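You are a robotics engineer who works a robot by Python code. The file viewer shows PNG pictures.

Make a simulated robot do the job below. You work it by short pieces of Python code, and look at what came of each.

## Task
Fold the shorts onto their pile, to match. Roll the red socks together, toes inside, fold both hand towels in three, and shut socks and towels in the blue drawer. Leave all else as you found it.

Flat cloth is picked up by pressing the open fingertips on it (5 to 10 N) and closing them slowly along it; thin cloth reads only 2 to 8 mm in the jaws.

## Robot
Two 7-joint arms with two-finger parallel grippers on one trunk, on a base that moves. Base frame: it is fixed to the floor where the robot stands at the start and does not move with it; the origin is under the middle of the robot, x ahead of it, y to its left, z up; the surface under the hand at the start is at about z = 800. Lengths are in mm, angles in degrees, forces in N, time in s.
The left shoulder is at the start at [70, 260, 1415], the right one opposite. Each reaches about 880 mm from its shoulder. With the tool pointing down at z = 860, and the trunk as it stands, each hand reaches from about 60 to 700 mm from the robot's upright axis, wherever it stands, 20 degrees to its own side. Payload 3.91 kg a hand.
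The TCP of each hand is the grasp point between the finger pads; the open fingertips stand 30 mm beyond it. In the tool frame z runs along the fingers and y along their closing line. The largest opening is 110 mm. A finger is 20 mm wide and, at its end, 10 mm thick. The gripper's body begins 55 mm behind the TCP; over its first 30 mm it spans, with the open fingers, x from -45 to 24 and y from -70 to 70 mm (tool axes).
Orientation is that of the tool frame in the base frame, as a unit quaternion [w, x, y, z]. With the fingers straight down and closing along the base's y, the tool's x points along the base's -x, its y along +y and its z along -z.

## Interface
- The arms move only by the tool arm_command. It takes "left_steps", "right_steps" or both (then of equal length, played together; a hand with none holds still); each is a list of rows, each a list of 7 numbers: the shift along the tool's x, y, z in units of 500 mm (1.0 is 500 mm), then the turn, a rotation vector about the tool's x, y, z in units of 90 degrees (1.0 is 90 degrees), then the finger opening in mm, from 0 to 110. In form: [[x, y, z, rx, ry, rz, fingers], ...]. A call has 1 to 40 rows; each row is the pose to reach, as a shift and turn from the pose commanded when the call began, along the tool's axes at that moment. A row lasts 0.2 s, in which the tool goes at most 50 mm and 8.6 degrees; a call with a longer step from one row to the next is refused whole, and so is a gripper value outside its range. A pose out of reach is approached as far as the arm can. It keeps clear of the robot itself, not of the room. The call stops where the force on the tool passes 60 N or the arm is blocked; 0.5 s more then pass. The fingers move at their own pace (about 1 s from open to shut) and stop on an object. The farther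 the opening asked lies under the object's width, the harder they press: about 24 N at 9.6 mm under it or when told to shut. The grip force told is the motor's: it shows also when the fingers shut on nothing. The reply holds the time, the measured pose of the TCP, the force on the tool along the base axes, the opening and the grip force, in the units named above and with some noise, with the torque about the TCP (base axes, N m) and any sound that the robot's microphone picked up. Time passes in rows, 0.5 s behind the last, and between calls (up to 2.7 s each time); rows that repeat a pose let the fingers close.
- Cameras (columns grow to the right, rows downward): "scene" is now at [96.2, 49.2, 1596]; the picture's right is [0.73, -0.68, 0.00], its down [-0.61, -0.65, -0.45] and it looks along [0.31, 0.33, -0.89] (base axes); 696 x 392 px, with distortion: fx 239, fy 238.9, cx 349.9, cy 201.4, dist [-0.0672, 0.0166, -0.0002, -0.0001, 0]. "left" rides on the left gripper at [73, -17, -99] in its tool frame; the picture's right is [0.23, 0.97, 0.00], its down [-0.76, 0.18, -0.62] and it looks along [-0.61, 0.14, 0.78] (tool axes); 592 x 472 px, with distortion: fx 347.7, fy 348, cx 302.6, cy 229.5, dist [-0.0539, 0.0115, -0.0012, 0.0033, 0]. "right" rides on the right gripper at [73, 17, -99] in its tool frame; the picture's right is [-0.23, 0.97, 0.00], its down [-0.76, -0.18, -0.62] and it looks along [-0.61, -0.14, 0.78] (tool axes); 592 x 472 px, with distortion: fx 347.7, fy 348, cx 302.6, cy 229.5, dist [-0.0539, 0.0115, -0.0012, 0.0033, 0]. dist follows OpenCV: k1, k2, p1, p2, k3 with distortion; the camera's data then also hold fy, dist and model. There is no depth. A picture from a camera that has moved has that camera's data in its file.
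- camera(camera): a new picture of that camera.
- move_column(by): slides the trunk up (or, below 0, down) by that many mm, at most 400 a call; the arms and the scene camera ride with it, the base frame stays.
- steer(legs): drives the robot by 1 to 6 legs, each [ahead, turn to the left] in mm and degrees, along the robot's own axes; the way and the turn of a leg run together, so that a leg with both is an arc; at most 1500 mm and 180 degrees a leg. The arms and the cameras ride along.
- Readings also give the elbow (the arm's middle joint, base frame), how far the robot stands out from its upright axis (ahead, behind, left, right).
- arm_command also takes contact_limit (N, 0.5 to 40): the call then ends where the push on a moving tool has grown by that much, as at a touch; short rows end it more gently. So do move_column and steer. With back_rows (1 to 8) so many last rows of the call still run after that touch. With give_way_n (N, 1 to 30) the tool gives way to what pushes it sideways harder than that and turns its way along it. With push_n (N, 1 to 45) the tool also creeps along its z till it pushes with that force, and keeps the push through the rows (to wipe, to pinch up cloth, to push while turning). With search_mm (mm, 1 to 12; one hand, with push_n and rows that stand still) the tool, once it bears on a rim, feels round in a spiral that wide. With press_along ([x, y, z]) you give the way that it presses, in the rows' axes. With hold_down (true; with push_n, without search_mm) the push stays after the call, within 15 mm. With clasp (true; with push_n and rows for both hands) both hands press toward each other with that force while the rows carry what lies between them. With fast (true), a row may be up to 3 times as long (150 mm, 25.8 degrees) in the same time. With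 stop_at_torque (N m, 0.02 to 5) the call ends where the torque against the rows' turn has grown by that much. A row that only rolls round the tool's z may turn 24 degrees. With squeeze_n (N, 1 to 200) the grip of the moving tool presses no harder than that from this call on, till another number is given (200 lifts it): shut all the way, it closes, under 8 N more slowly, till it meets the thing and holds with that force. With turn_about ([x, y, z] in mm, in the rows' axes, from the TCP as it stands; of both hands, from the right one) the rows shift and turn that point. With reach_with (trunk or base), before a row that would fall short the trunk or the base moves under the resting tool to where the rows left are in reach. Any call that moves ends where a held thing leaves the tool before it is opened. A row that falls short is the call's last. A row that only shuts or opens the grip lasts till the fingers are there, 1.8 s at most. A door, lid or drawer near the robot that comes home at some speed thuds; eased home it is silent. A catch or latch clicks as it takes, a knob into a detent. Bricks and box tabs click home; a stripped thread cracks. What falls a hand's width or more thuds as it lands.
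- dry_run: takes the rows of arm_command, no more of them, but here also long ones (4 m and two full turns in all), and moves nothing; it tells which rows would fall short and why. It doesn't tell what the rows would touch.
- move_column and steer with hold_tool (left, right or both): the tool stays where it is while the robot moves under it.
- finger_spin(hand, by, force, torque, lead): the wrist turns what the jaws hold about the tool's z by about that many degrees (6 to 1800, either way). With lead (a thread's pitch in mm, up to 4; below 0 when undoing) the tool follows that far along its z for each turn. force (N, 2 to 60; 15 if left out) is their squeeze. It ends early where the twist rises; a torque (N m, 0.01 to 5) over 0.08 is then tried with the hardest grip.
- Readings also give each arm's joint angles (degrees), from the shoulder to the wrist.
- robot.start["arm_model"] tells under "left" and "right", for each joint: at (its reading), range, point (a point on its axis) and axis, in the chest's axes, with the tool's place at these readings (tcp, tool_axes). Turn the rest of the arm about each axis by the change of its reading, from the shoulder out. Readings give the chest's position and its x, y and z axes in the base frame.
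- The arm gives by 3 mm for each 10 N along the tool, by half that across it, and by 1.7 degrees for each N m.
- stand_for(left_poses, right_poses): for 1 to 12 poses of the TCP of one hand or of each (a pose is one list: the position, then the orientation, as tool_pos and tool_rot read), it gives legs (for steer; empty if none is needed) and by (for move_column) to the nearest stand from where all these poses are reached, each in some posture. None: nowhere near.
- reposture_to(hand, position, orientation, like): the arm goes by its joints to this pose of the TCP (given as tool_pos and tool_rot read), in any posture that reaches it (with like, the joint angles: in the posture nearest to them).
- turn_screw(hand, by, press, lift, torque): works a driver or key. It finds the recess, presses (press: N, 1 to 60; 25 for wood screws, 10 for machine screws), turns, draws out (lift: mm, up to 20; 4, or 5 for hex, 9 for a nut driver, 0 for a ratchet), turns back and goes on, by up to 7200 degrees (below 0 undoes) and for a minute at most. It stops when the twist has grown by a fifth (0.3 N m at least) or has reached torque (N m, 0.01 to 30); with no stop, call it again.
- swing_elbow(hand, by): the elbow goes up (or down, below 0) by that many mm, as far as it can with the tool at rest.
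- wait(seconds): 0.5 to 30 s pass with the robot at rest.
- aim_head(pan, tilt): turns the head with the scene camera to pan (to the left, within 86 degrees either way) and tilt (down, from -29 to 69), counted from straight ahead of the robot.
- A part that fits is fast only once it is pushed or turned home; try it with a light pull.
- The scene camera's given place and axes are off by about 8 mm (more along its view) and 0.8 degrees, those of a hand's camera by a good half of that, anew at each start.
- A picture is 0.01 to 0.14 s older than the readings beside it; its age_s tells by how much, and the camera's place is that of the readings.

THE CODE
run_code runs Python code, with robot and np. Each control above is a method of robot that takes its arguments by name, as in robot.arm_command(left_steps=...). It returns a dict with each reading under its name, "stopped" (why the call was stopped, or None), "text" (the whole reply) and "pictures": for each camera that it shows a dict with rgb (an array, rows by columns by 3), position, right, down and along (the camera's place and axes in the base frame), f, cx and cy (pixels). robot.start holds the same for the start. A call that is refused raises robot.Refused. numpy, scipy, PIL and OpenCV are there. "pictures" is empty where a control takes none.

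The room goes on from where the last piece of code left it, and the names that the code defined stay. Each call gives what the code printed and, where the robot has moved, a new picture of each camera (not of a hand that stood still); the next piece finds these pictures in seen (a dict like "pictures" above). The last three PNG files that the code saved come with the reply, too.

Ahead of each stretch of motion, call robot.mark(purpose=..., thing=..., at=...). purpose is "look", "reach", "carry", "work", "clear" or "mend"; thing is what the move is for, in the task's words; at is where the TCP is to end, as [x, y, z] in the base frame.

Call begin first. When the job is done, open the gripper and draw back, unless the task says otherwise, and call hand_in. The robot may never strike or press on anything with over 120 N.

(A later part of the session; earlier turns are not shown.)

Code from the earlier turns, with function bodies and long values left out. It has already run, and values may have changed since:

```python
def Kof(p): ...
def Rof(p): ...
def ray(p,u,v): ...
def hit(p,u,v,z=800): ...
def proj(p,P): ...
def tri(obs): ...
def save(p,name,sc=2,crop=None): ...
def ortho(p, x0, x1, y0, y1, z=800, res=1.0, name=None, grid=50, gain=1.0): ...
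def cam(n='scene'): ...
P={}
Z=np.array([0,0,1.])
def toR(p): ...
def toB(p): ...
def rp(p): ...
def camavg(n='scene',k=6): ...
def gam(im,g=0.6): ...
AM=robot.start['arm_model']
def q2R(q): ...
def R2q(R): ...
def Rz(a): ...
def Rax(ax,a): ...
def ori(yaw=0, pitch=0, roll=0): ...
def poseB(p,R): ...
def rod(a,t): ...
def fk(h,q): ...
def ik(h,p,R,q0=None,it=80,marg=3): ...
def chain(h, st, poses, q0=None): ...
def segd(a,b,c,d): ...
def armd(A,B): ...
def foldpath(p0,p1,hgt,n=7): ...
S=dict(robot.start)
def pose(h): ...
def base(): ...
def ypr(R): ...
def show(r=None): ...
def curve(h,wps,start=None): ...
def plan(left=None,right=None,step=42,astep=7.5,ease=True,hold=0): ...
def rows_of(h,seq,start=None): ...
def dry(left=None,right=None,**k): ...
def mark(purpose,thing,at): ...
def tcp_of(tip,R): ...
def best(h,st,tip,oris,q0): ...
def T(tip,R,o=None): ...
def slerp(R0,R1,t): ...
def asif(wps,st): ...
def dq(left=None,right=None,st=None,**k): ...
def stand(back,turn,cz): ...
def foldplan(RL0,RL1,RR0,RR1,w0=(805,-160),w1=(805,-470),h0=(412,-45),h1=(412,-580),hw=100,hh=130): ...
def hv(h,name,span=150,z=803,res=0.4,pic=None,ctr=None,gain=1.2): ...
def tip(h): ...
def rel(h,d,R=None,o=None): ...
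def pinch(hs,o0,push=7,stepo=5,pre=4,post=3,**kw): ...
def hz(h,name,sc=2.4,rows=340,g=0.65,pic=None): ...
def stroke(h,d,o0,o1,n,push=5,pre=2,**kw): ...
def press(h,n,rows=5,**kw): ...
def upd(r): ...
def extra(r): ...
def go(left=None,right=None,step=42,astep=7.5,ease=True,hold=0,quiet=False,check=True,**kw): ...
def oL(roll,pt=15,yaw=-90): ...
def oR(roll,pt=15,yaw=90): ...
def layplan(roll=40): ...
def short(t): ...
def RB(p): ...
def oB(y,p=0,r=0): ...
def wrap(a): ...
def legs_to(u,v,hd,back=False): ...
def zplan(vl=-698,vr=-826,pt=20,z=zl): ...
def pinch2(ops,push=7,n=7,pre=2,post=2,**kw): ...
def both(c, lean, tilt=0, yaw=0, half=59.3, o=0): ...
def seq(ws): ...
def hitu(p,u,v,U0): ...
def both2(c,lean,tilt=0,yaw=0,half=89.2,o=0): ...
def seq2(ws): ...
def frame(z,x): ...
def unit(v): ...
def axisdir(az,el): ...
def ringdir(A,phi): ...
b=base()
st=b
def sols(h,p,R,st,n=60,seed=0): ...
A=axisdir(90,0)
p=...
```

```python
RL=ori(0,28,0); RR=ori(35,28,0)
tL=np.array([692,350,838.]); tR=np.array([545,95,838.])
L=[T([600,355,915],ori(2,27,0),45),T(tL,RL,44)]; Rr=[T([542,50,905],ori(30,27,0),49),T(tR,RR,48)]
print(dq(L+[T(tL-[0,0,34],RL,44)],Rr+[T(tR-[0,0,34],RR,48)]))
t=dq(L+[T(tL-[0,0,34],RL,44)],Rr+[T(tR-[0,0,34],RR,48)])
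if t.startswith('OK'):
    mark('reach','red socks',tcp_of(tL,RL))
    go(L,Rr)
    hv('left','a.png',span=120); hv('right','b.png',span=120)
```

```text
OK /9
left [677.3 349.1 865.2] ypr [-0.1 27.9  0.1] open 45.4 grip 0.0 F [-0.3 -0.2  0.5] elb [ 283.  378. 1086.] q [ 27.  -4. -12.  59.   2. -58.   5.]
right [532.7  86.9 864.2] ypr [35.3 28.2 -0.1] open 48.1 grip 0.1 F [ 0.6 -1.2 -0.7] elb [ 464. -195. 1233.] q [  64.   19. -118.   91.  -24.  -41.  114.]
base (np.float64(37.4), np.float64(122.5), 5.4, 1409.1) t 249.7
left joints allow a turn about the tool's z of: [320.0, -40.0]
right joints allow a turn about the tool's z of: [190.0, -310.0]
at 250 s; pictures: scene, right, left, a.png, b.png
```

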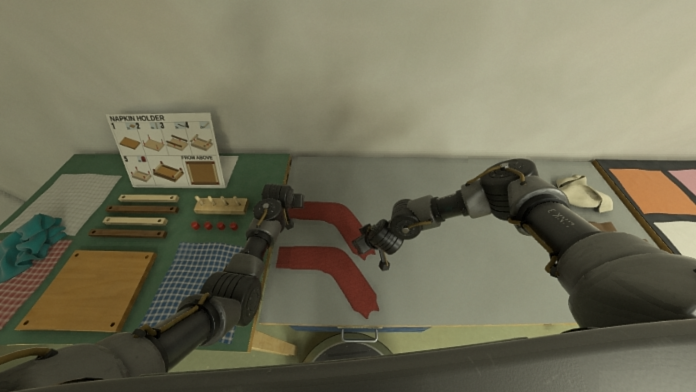

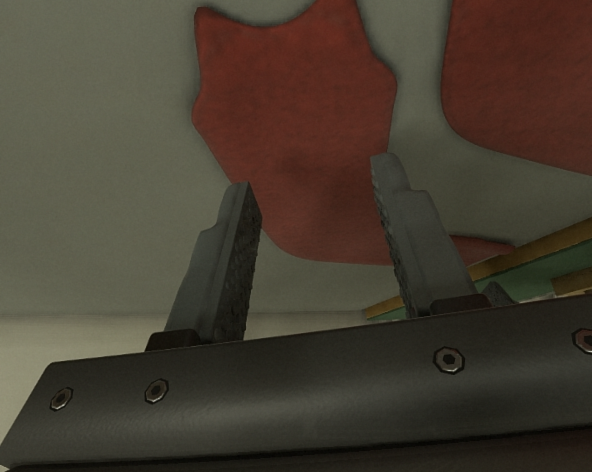

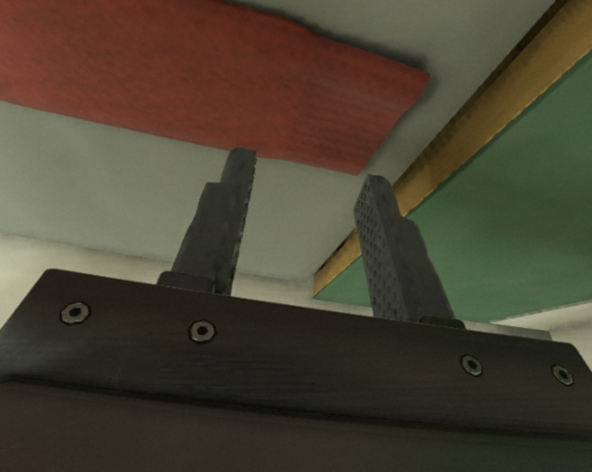

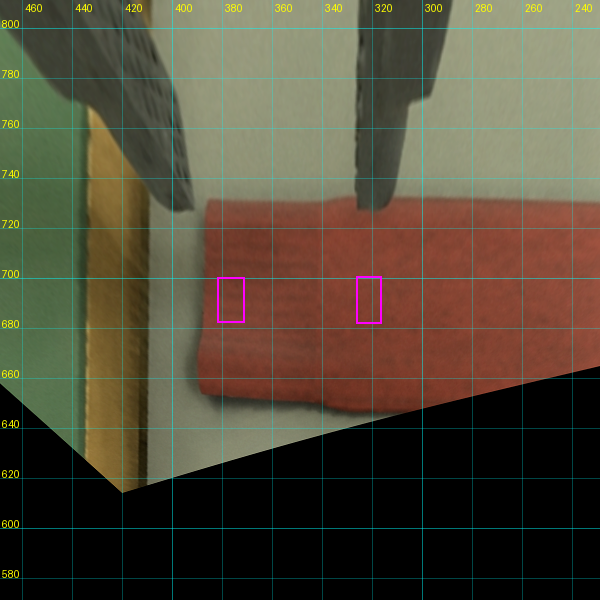

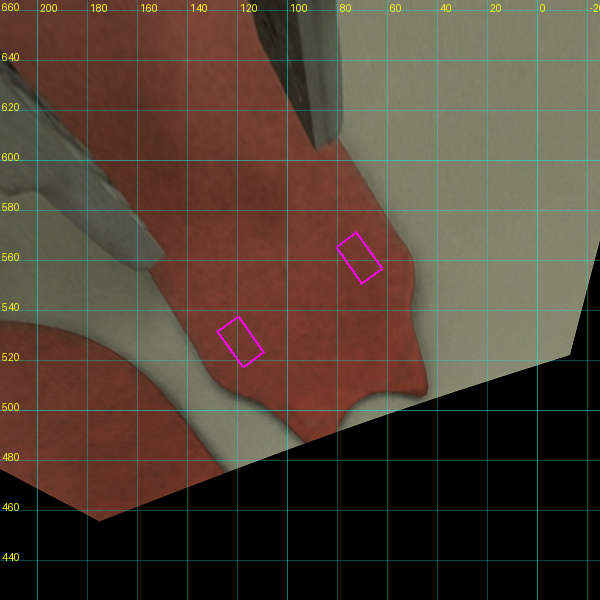

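```python
def pinch3(spec,push=7,n=7,pre=2,post=2,**kw):
    # spec: hand -> (o0,o1,shift in room frame)
    hs=list(spec); al=np.mean([pose(h)[1].T@np.array([0,0,-1.]) for h in hs],0); al/=np.linalg.norm(al)
    st={}
    for h,(o0,o1,d) in spec.items():
        dl=pose(h)[1].T@np.array(d,float)/500
        fr=[0]*pre+list(np.linspace(0,1,n+1)[1:])+[1]*post
        st[h+'_steps']=[[*map(float,dl*f),0,0,0,float(o0+(o1-o0)*f)] for f in fr]
    r=upd(robot.arm_command(**st,push_n=push,press_along=[float(x) for x in al],**kw))
    for h in hs: S[h+'_cmd_open']=spec[h][1]
    show(r); print([tip(h) for h in hs]); return r
mark('reach','red socks',tcp_of([695,349,810],RL))
go([T([696,349,818],RL,44)],[T([547,96,818],RR,48)],quiet=True)
go([rel('left',[0,0,-14])],[rel('right',[0,0,-14])],step=8,ease=False,contact_limit=3,quiet=True)
print(tip('left'),tip('right'))
mark('work','red socks',pose('left')[0])
pinch3({'left':(44,0,[0,-20,0]),'right':(48,0,[0,0,0])},push=7,n=7,pre=3,post=2)
```

```text
[697.1 349.2 807.3] [547.4  96.2 807.3]
left [682.6 330.9 833.2] ypr [ 0.1 28.2  0.3] open 3.7 grip 24.1 F [-0.1  1.9  7.1] elb [ 301.  366. 1098.] q [ 30.  -6. -13.  47.   4. -49.   5.]
right [535.7  88.3 833.2] ypr [34.6 27.9  0.3] open 3.4 grip 23.2 F [0.7 0.3 6.3] elb [ 453. -186. 1212.] q [  60.   17. -119.   84.  -21.  -38.  111.]
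base (np.float64(37.5), np.float64(122.5), 5.4, 1409.1) t 254.5
left_mean force: [-0.99, 1.52, 7.07]
right_mean force: [0.48, 0.49, 6.43]
left joints allow a turn about the tool's z of: [320.0, -40.0]
right joints allow a turn about the tool's z of: [190.0, -300.0]
[array([696.7, 331.1, 806.8]), array([547.2,  96.4, 806.7])]
at 255 s; pictures: scene, right, left
```

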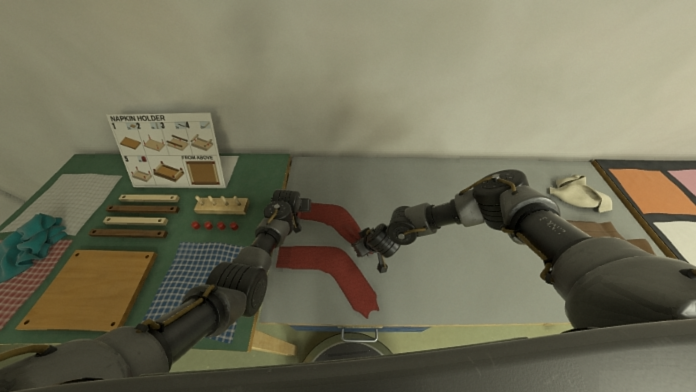

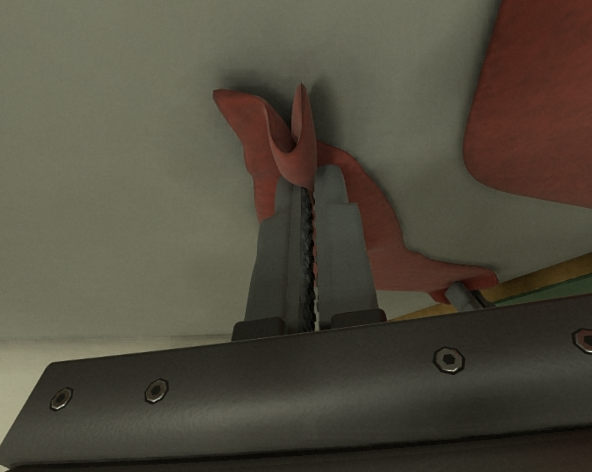

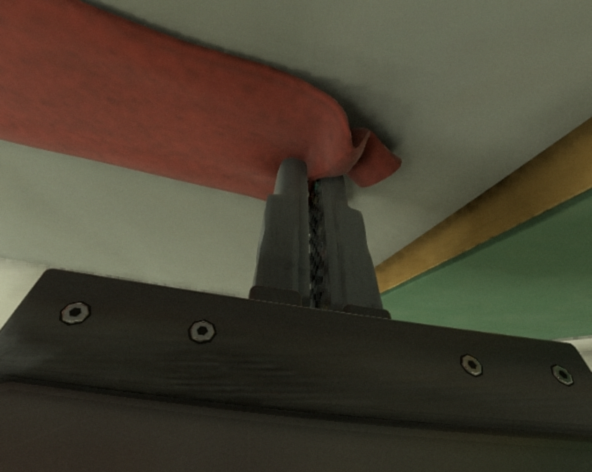

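```python
pl=camavg('left',4); pr=camavg('right',4)
save(gam(pl['rgb'],0.6)[60:260,200:450],'a.png',4); save(gam(pr['rgb'],0.6)[60:300,170:460],'b.png',3.5)
ortho(rp(camavg('scene',4)),230,830,-150,480,z=803,res=0.7,name='c.png',grid=50,gain=1.4)
```

```text
at 255 s; pictures: a.png, b.png, c.png
```

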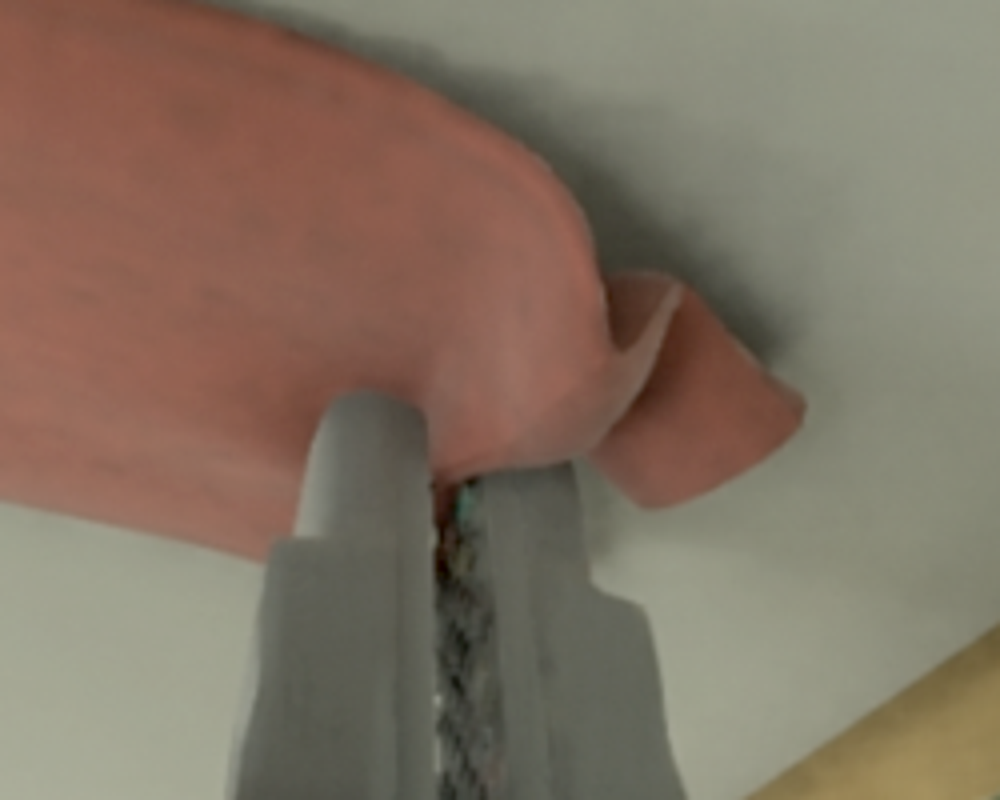

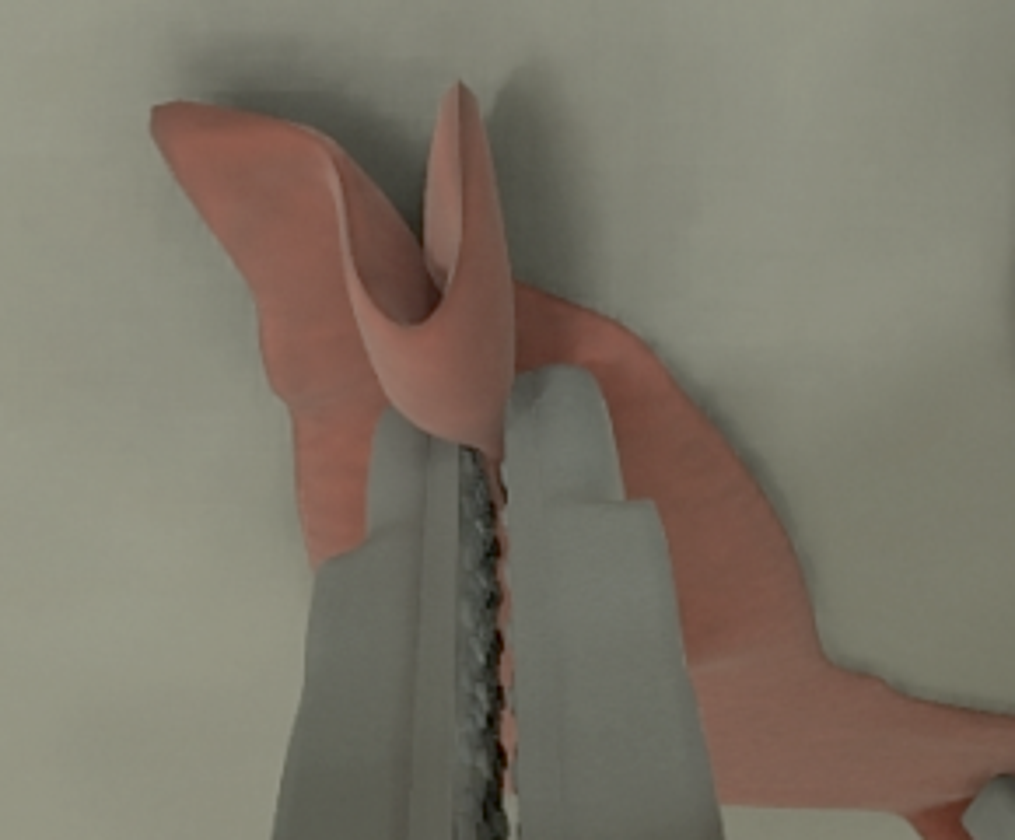

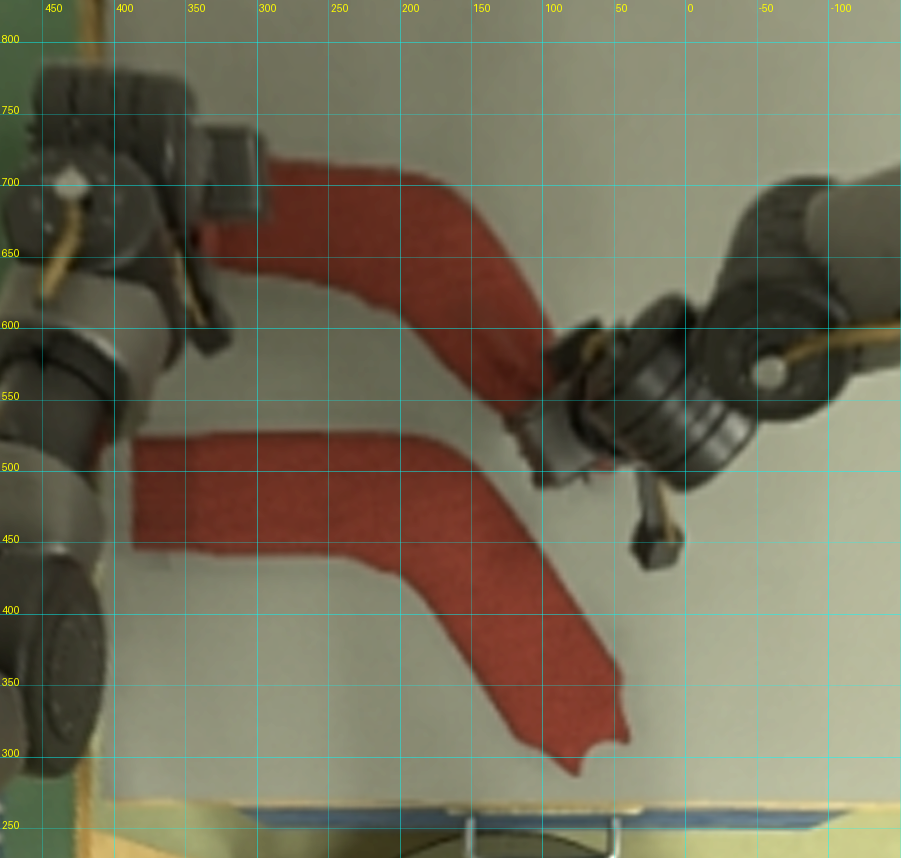

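```python
sL=tip('left').copy(); sR=tip('right').copy()
gL=sL+[-200,3,4]; gR=sR+[-189,0,4]
nn=np.array([0.85,-0.52,0])
def off(g,d): return g+nn*d+Z*d
L=[T(sL+[-15,-8,45],RL,0),T(off(gL,105)+[12,0,8],RL,0),T(off(gL,45),RL,0)]
Rr=[T(sR+[-15,-8,45],RR,0),T(off(gR,105)+[12,0,8],RR,0),T(off(gR,45),RR,0)]
t=dq(L+[T(gL,RL,0)],Rr+[T(gR,RR,0)]); print(t)
if t.startswith('OK'):
    mark('carry','red socks',tcp_of(gL,RL))
    go(L,Rr,step=24)
    ortho(rp(camavg('scene',4)),230,830,-150,480,z=803,res=0.7,name='c.png',grid=50,gain=1.4)
```

```text
OK /9
left [520.7 310.5 879. ] ypr [-0.2 28.  -0.5] open 3.7 grip 23.9 F [-0.1 -0.2  0.3] elb [ 136.  404. 1034.] q [  4.   4. -26.  96.  14. -71.   7.]
right [384.9  64.5 878.5] ypr [35.2 27.9 -0.2] open 3.4 grip 23.3 F [ 0.4 -0.7 -0.2] elb [ 437. -221. 1200.] q [  57.   22. -124.  114.  -20.  -66.  116.]
base (np.float64(37.5), np.float64(122.5), 5.4, 1409.2) t 257.6
left joints allow a turn about the tool's z of: [340.0, -50.0]
right joints allow a turn about the tool's z of: [200.0, -310.0]
at 258 s; pictures: scene, right, left, c.png
```

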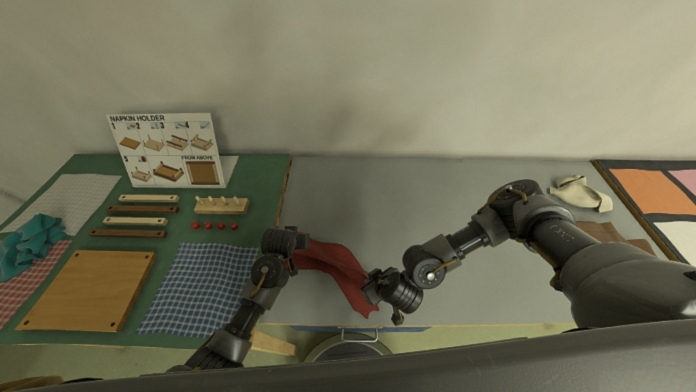

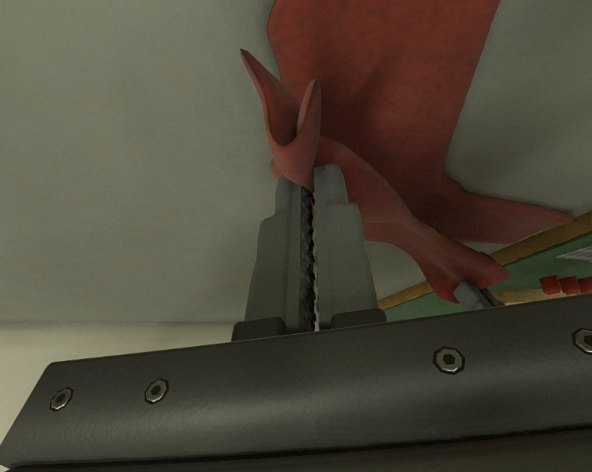

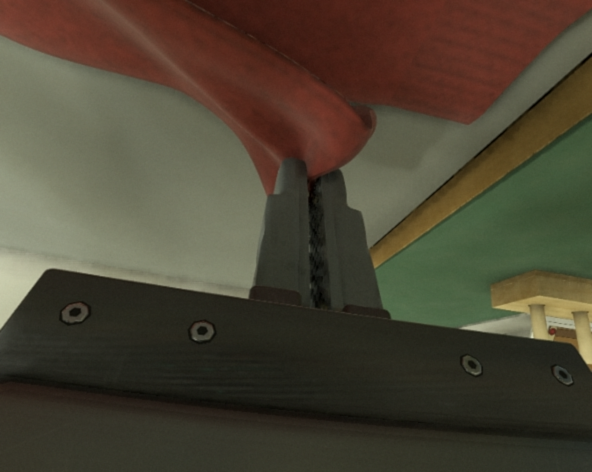

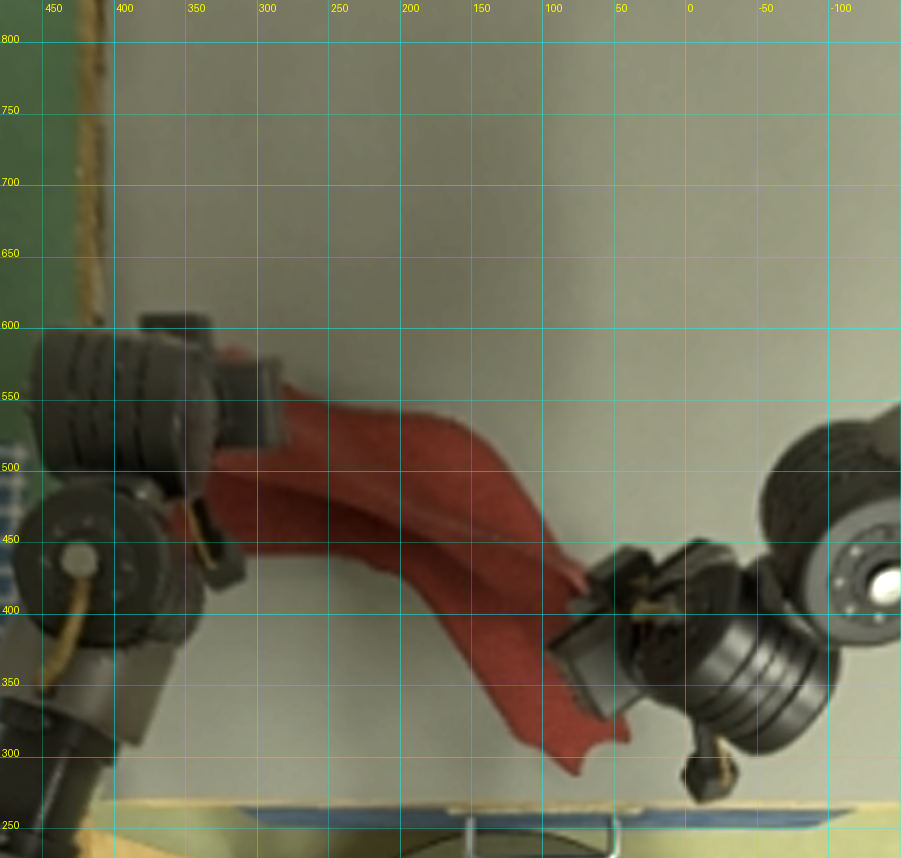

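```python
pl=camavg('left',4); pr=camavg('right',4)
save(np.ascontiguousarray(gam(pl['rgb'],0.55)[0:260,100:520][::-1,::-1]),'a.png',2.5); save(np.ascontiguousarray(gam(pr['rgb'],0.55)[140:340,330:592][::-1,::-1]),'b.png',4)
```

```text
at 258 s; pictures: a.png, b.png
```

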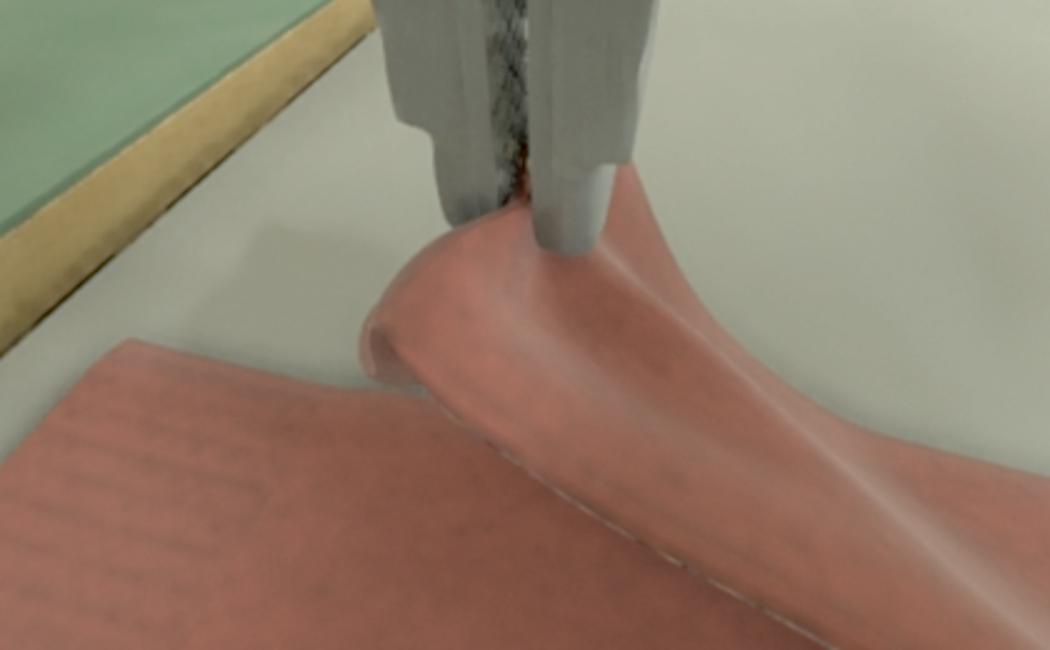

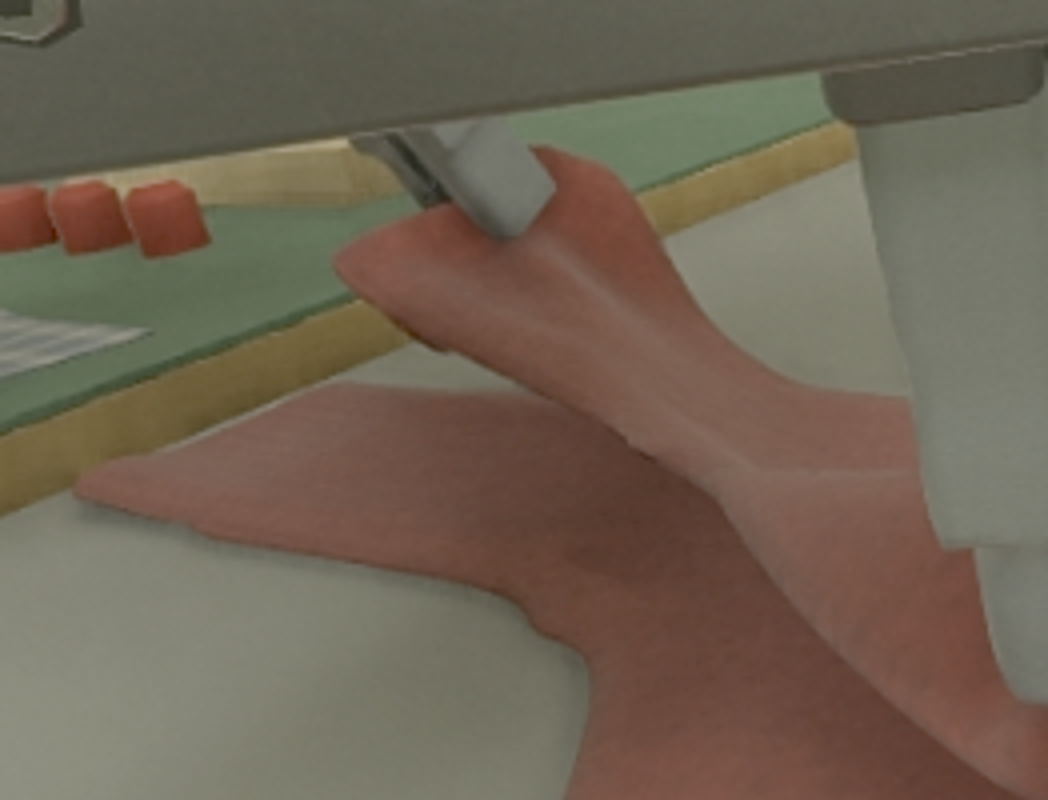

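```python
RL2=ori(0,20,38)
L=[T(gL+[6,12,28],ori(0,22,32),0),T(gL+[-3,6,12],RL2,0),T(gL+[-4,2,7],RL2,0)]
Rr=[T(gR+[12,4,26],RR,0),T(gR+[1,4,14],RR,0),T(gR+[-1,0,10],RR,0)]
t=dq(L,Rr); print(t)
if t.startswith('OK'):
    mark('carry','red socks',L[-1][0])
    go(L,Rr,step=14,astep=6,quiet=True)
    save(np.ascontiguousarray(gam(cam('left')['rgb'],0.55)[0:300,100:560][::-1,::-1]),'a.png',2); save(np.ascontiguousarray(gam(cam('right')['rgb'],0.55)[0:340,130:592][::-1,::-1]),'b.png',2)
    ortho(rp(camavg('scene',4)),230,680,-50,480,z=803,res=0.6,name='c.png',grid=50,gain=1.4)
    show()
```

```text
OK /7
left [484.8 317.7 839.9] ypr [-0.1 19.8 38. ] open 3.6 grip 23.7 F [ 0.1 -0.   0.6] elb [ 286.  428. 1091.] q [  33.    8.  -93.   70.   47. -102.   34.]
right [346.6  88.2 847.4] ypr [35.5 27.9 -0.4] open 3.4 grip 22.3 F [ 1.2 -0.3 -0.6] elb [ 428. -179. 1176.] q [  54.   15. -131.  110.  -11.  -69.  115.]
base (np.float64(37.5), np.float64(122.5), 5.4, 1409.8) t 259.9
at 260 s; pictures: scene, right, left, a.png, b.png, c.png
```

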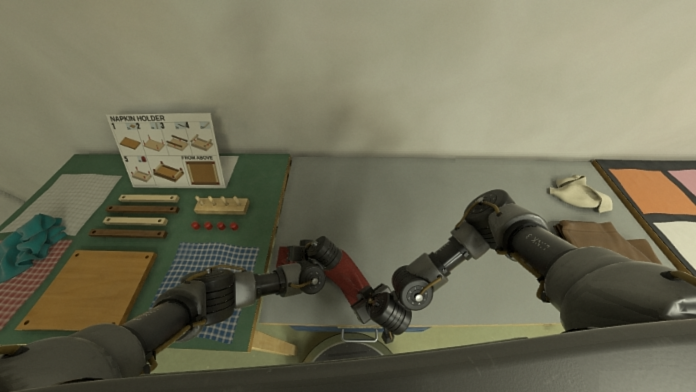

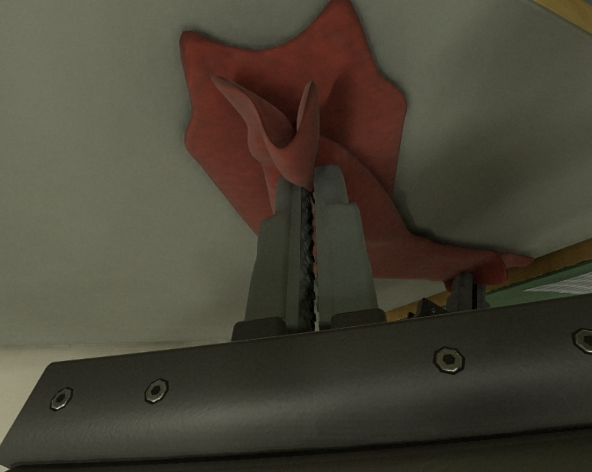

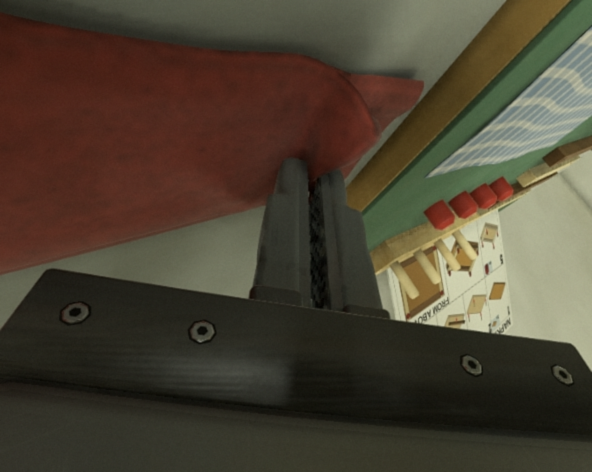

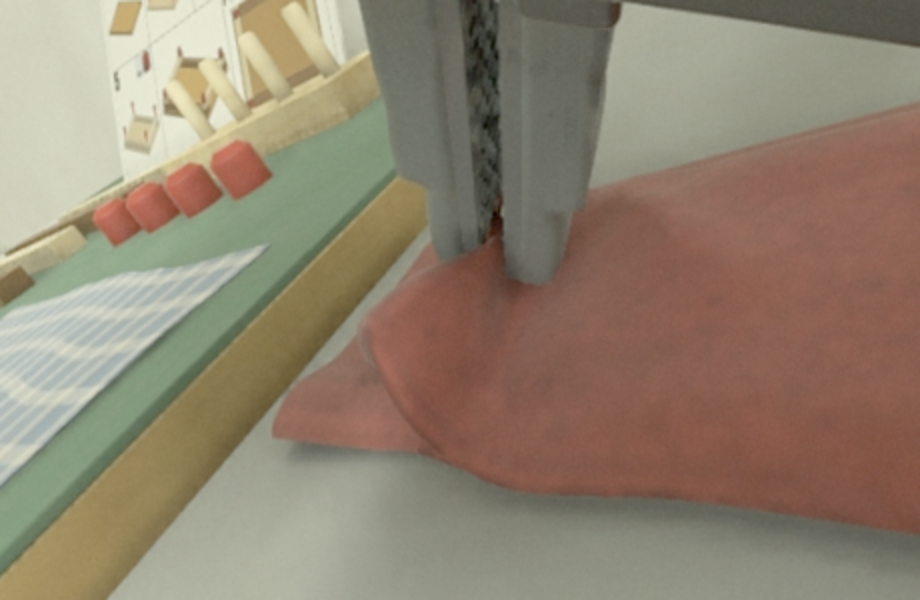

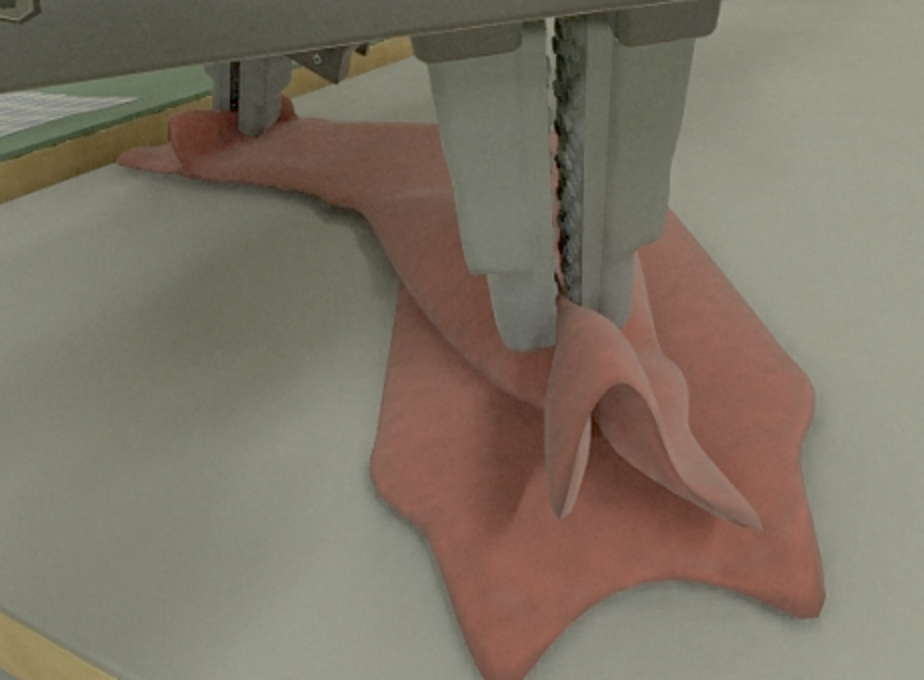

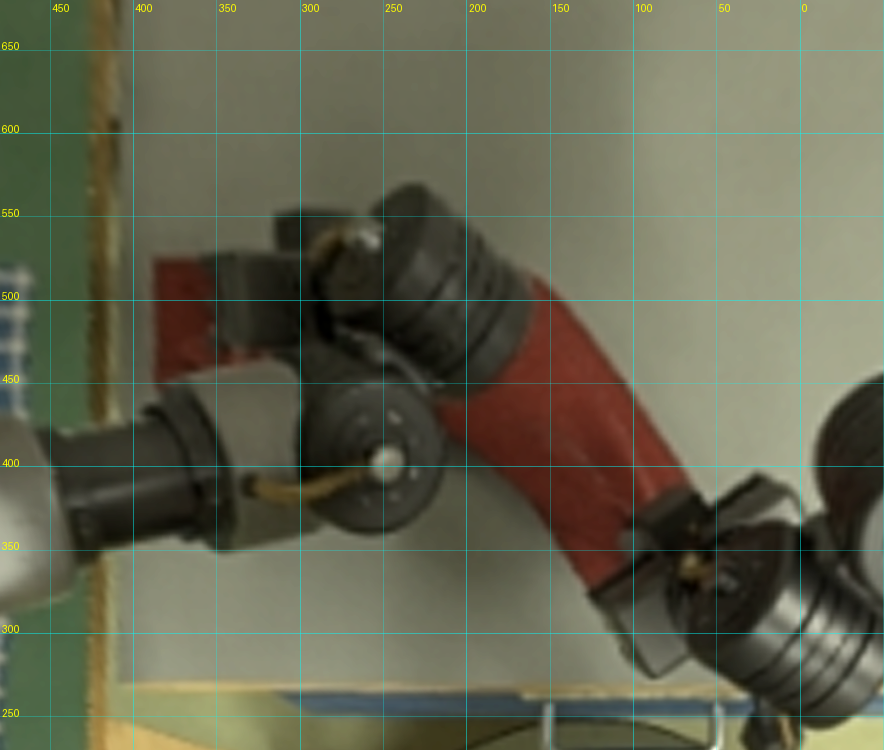

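```python
tl=tip('left').copy(); tr=tip('right').copy()
RS=ori(-90,0,0)
L=[T(tl+[0,2,18],RL2,0),T(tl+[0,4,22],RL2,14),T(tl+[0,8,34],RL2,36),T(tl+[2,15,62],ori(-20,14,22),50),T([500,362,870],RS,62)]
Rr=[T(tr+[0,0,2],RR,0),T(tr+[0,0,2],RR,16),T(tr+[0,0,6],RR,40),T(tr+[0,-8,40],RR,50),T(tr+[5,-30,85],ori(45,28,0),60)]
t=dq(L,Rr); print(t)
if t.startswith('OK'):
    mark('clear','red socks',L[-1][0])
    go(L[:3],Rr[:3],step=7,astep=6,quiet=True,ease=False)
    go(L[3:],Rr[3:])
    hv('left','a.png',span=110); hz('right','b.png',sc=1.6)
    ortho(rp(camavg('scene',4)),230,680,-50,480,z=803,res=0.6,name='c.png',grid=50,gain=1.4)
```

```text
OK /16
left [499.8 362.  899.3] ypr [-89.9  -0.4   0.2] open 61.0 grip 0.1 F [0.  0.  0.1] elb [ 194.  392. 1046.] q [  12.    0.  -14.   92.   11. -104.  -92.]
right [353.1  56.5 932.2] ypr [45.  27.8 -0.1] open 60.5 grip 0.1 F [ 0.7 -0.7 -0.3] elb [ 423. -256. 1198.] q [  54.   28. -113.  127.  -37.  -69.  115.]
base (np.float64(37.4), np.float64(122.5), 5.4, 1409.4) t 265.5
left joints allow a turn about the tool's z of: [110.0, -60.0]
right joints allow a turn about the tool's z of: [70.0, -300.0]
at 266 s; pictures: scene, right, left, a.png, b.png, c.png
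```

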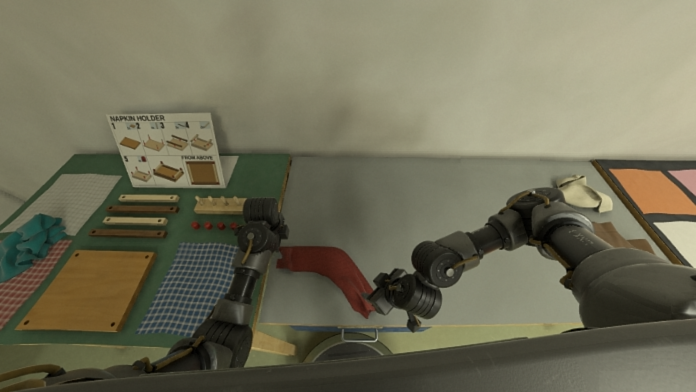

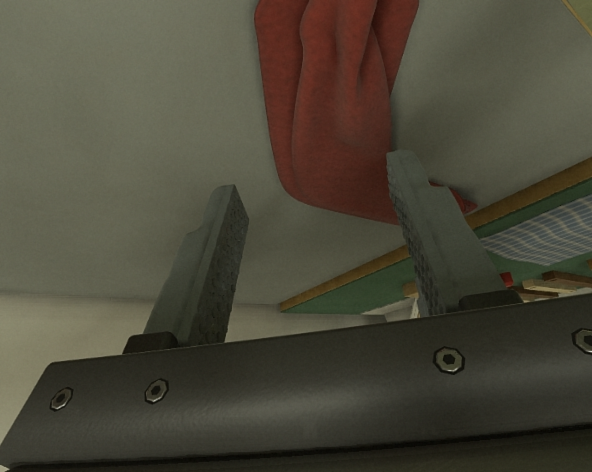

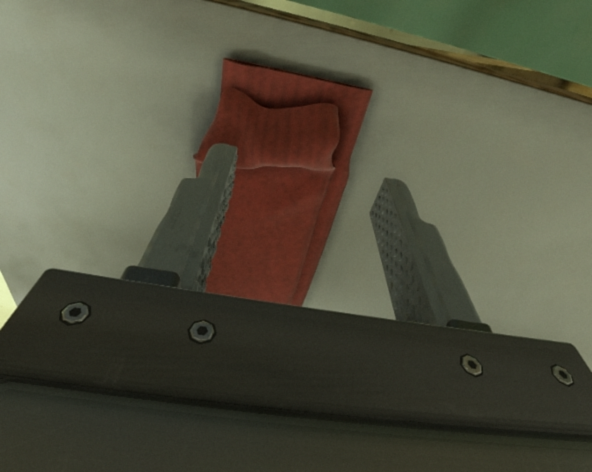

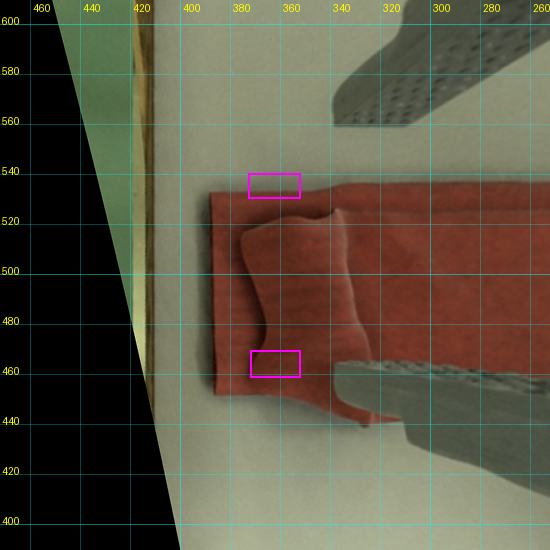

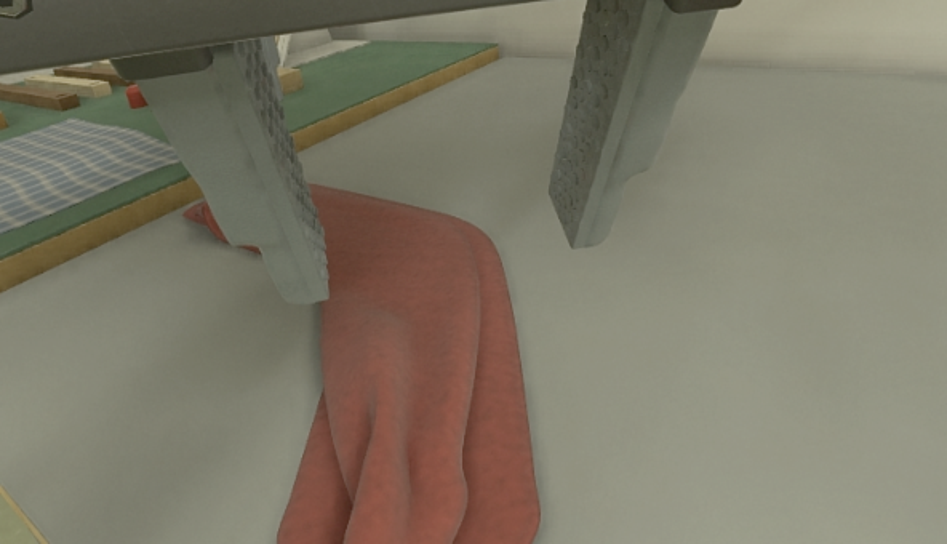

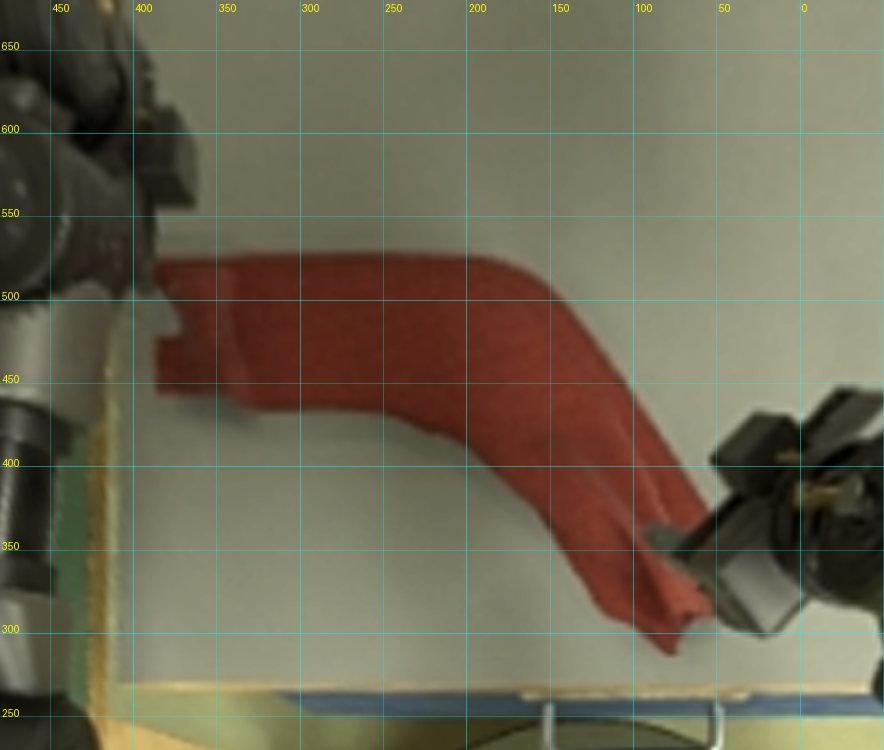

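```python
pl=camavg('left',6); pr=camavg('right',6)
save(gam(pl['rgb'],0.55)[40:230,160:400],'a.png',4.5); save(np.ascontiguousarray(gam(pr['rgb'],0.5)[150:250,400:520][::-1,::-1]),'b.png',7)
ps=camavg('scene',8); save(gam(ps['rgb'],0.6)[230:330,260:400],'c.png',7)
```

```text
at 266 s; pictures: a.png, b.png, c.png
```

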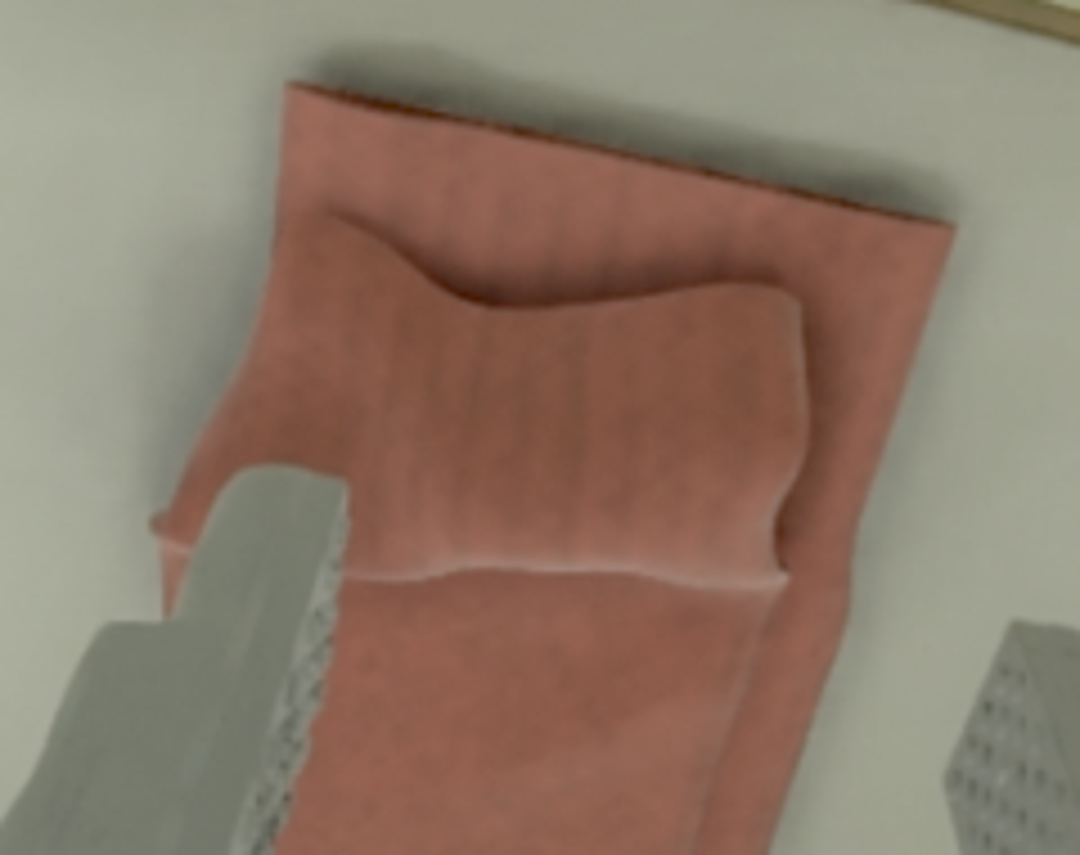

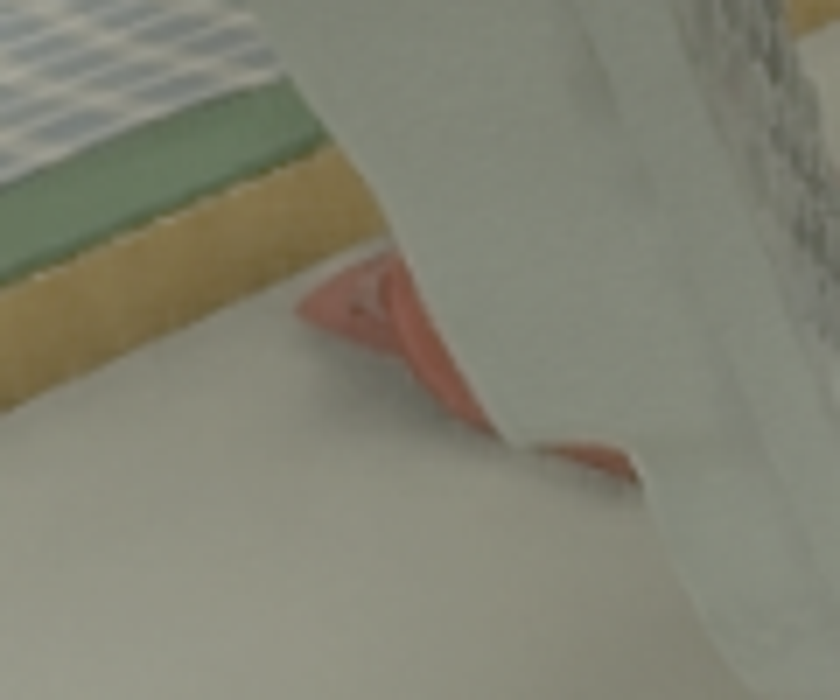

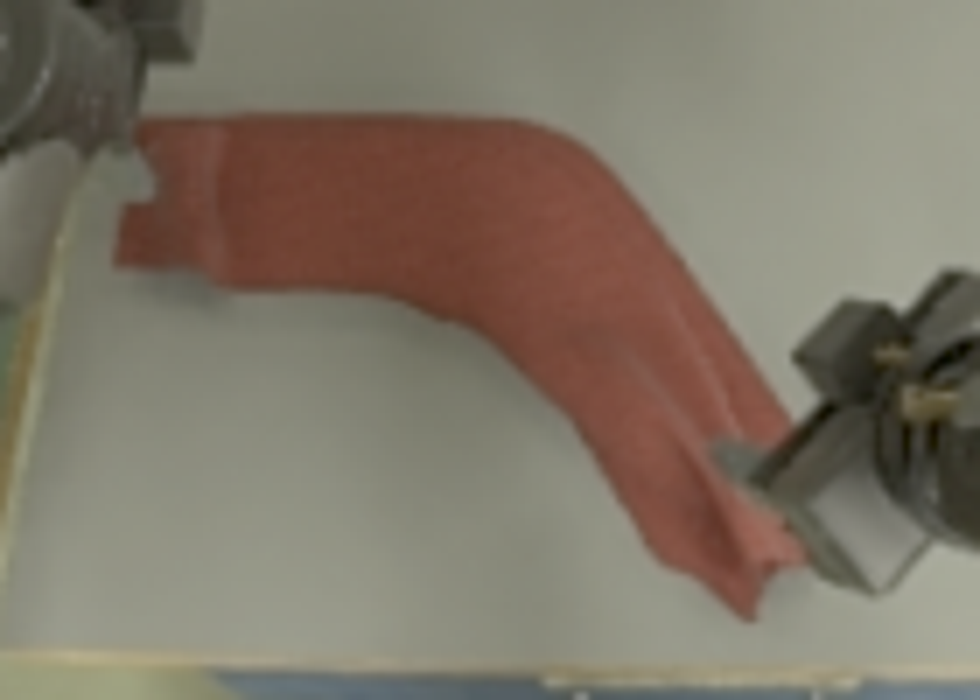

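```python
RS=ori(-90,0,-3)
mark('reach','red socks',tcp_of([511,352,806],RS))
go([T([511,353,840],RS,64),T([511,352,818],RS,64)],step=25,quiet=True)
go([rel('left',[0,0,-16])],step=8,ease=False,contact_limit=3,quiet=True)
print(tip('left'))
save(gam(cam('left')['rgb'],0.55)[0:330,60:560],'a.png',2)
mark('work','red socks',pose('left')[0]+[-28,0,0])
pinch3({'left':(64,0,[-28,0,0])},push=8,n=10,pre=3,post=2)
save(gam(camavg('left',3)['rgb'],0.55)[0:330,60:560],'b.png',2)
save(np.ascontiguousarray(gam(camavg('right',3)['rgb'],0.5)[120:300,350:592][::-1,::-1]),'c.png',4)
```

```text
[511.7 350.8 805.4]
left [486.1 351.2 835.5] ypr [-90.   -0.   -2.9] open 7.0 grip 19.7 F [2.3 0.2 7.9] elb [ 188.  378. 1044.] q [ 11.  -2. -13.  81.   9. -95. -92.]
right [352.8  56.2 932.3] ypr [45.  27.8 -0.1] open 60.5 grip 0.0 F [ 0.6 -0.8 -0.4] elb [ 423. -256. 1198.] q [  54.   28. -113.  127.  -37.  -69.  115.]
base (np.float64(37.6), np.float64(122.6), 5.4, 1409.4) t 271.6
left_mean force: [2.16, 0.73, 8.53]
right_mean force: [0.96, -0.42, -0.36]
left joints allow a turn about the tool's z of: [160.0, -160.0]
[array([484.6, 351.2, 805.5])]
at 272 s; pictures: scene, left, a.png, b.png, c.png
```

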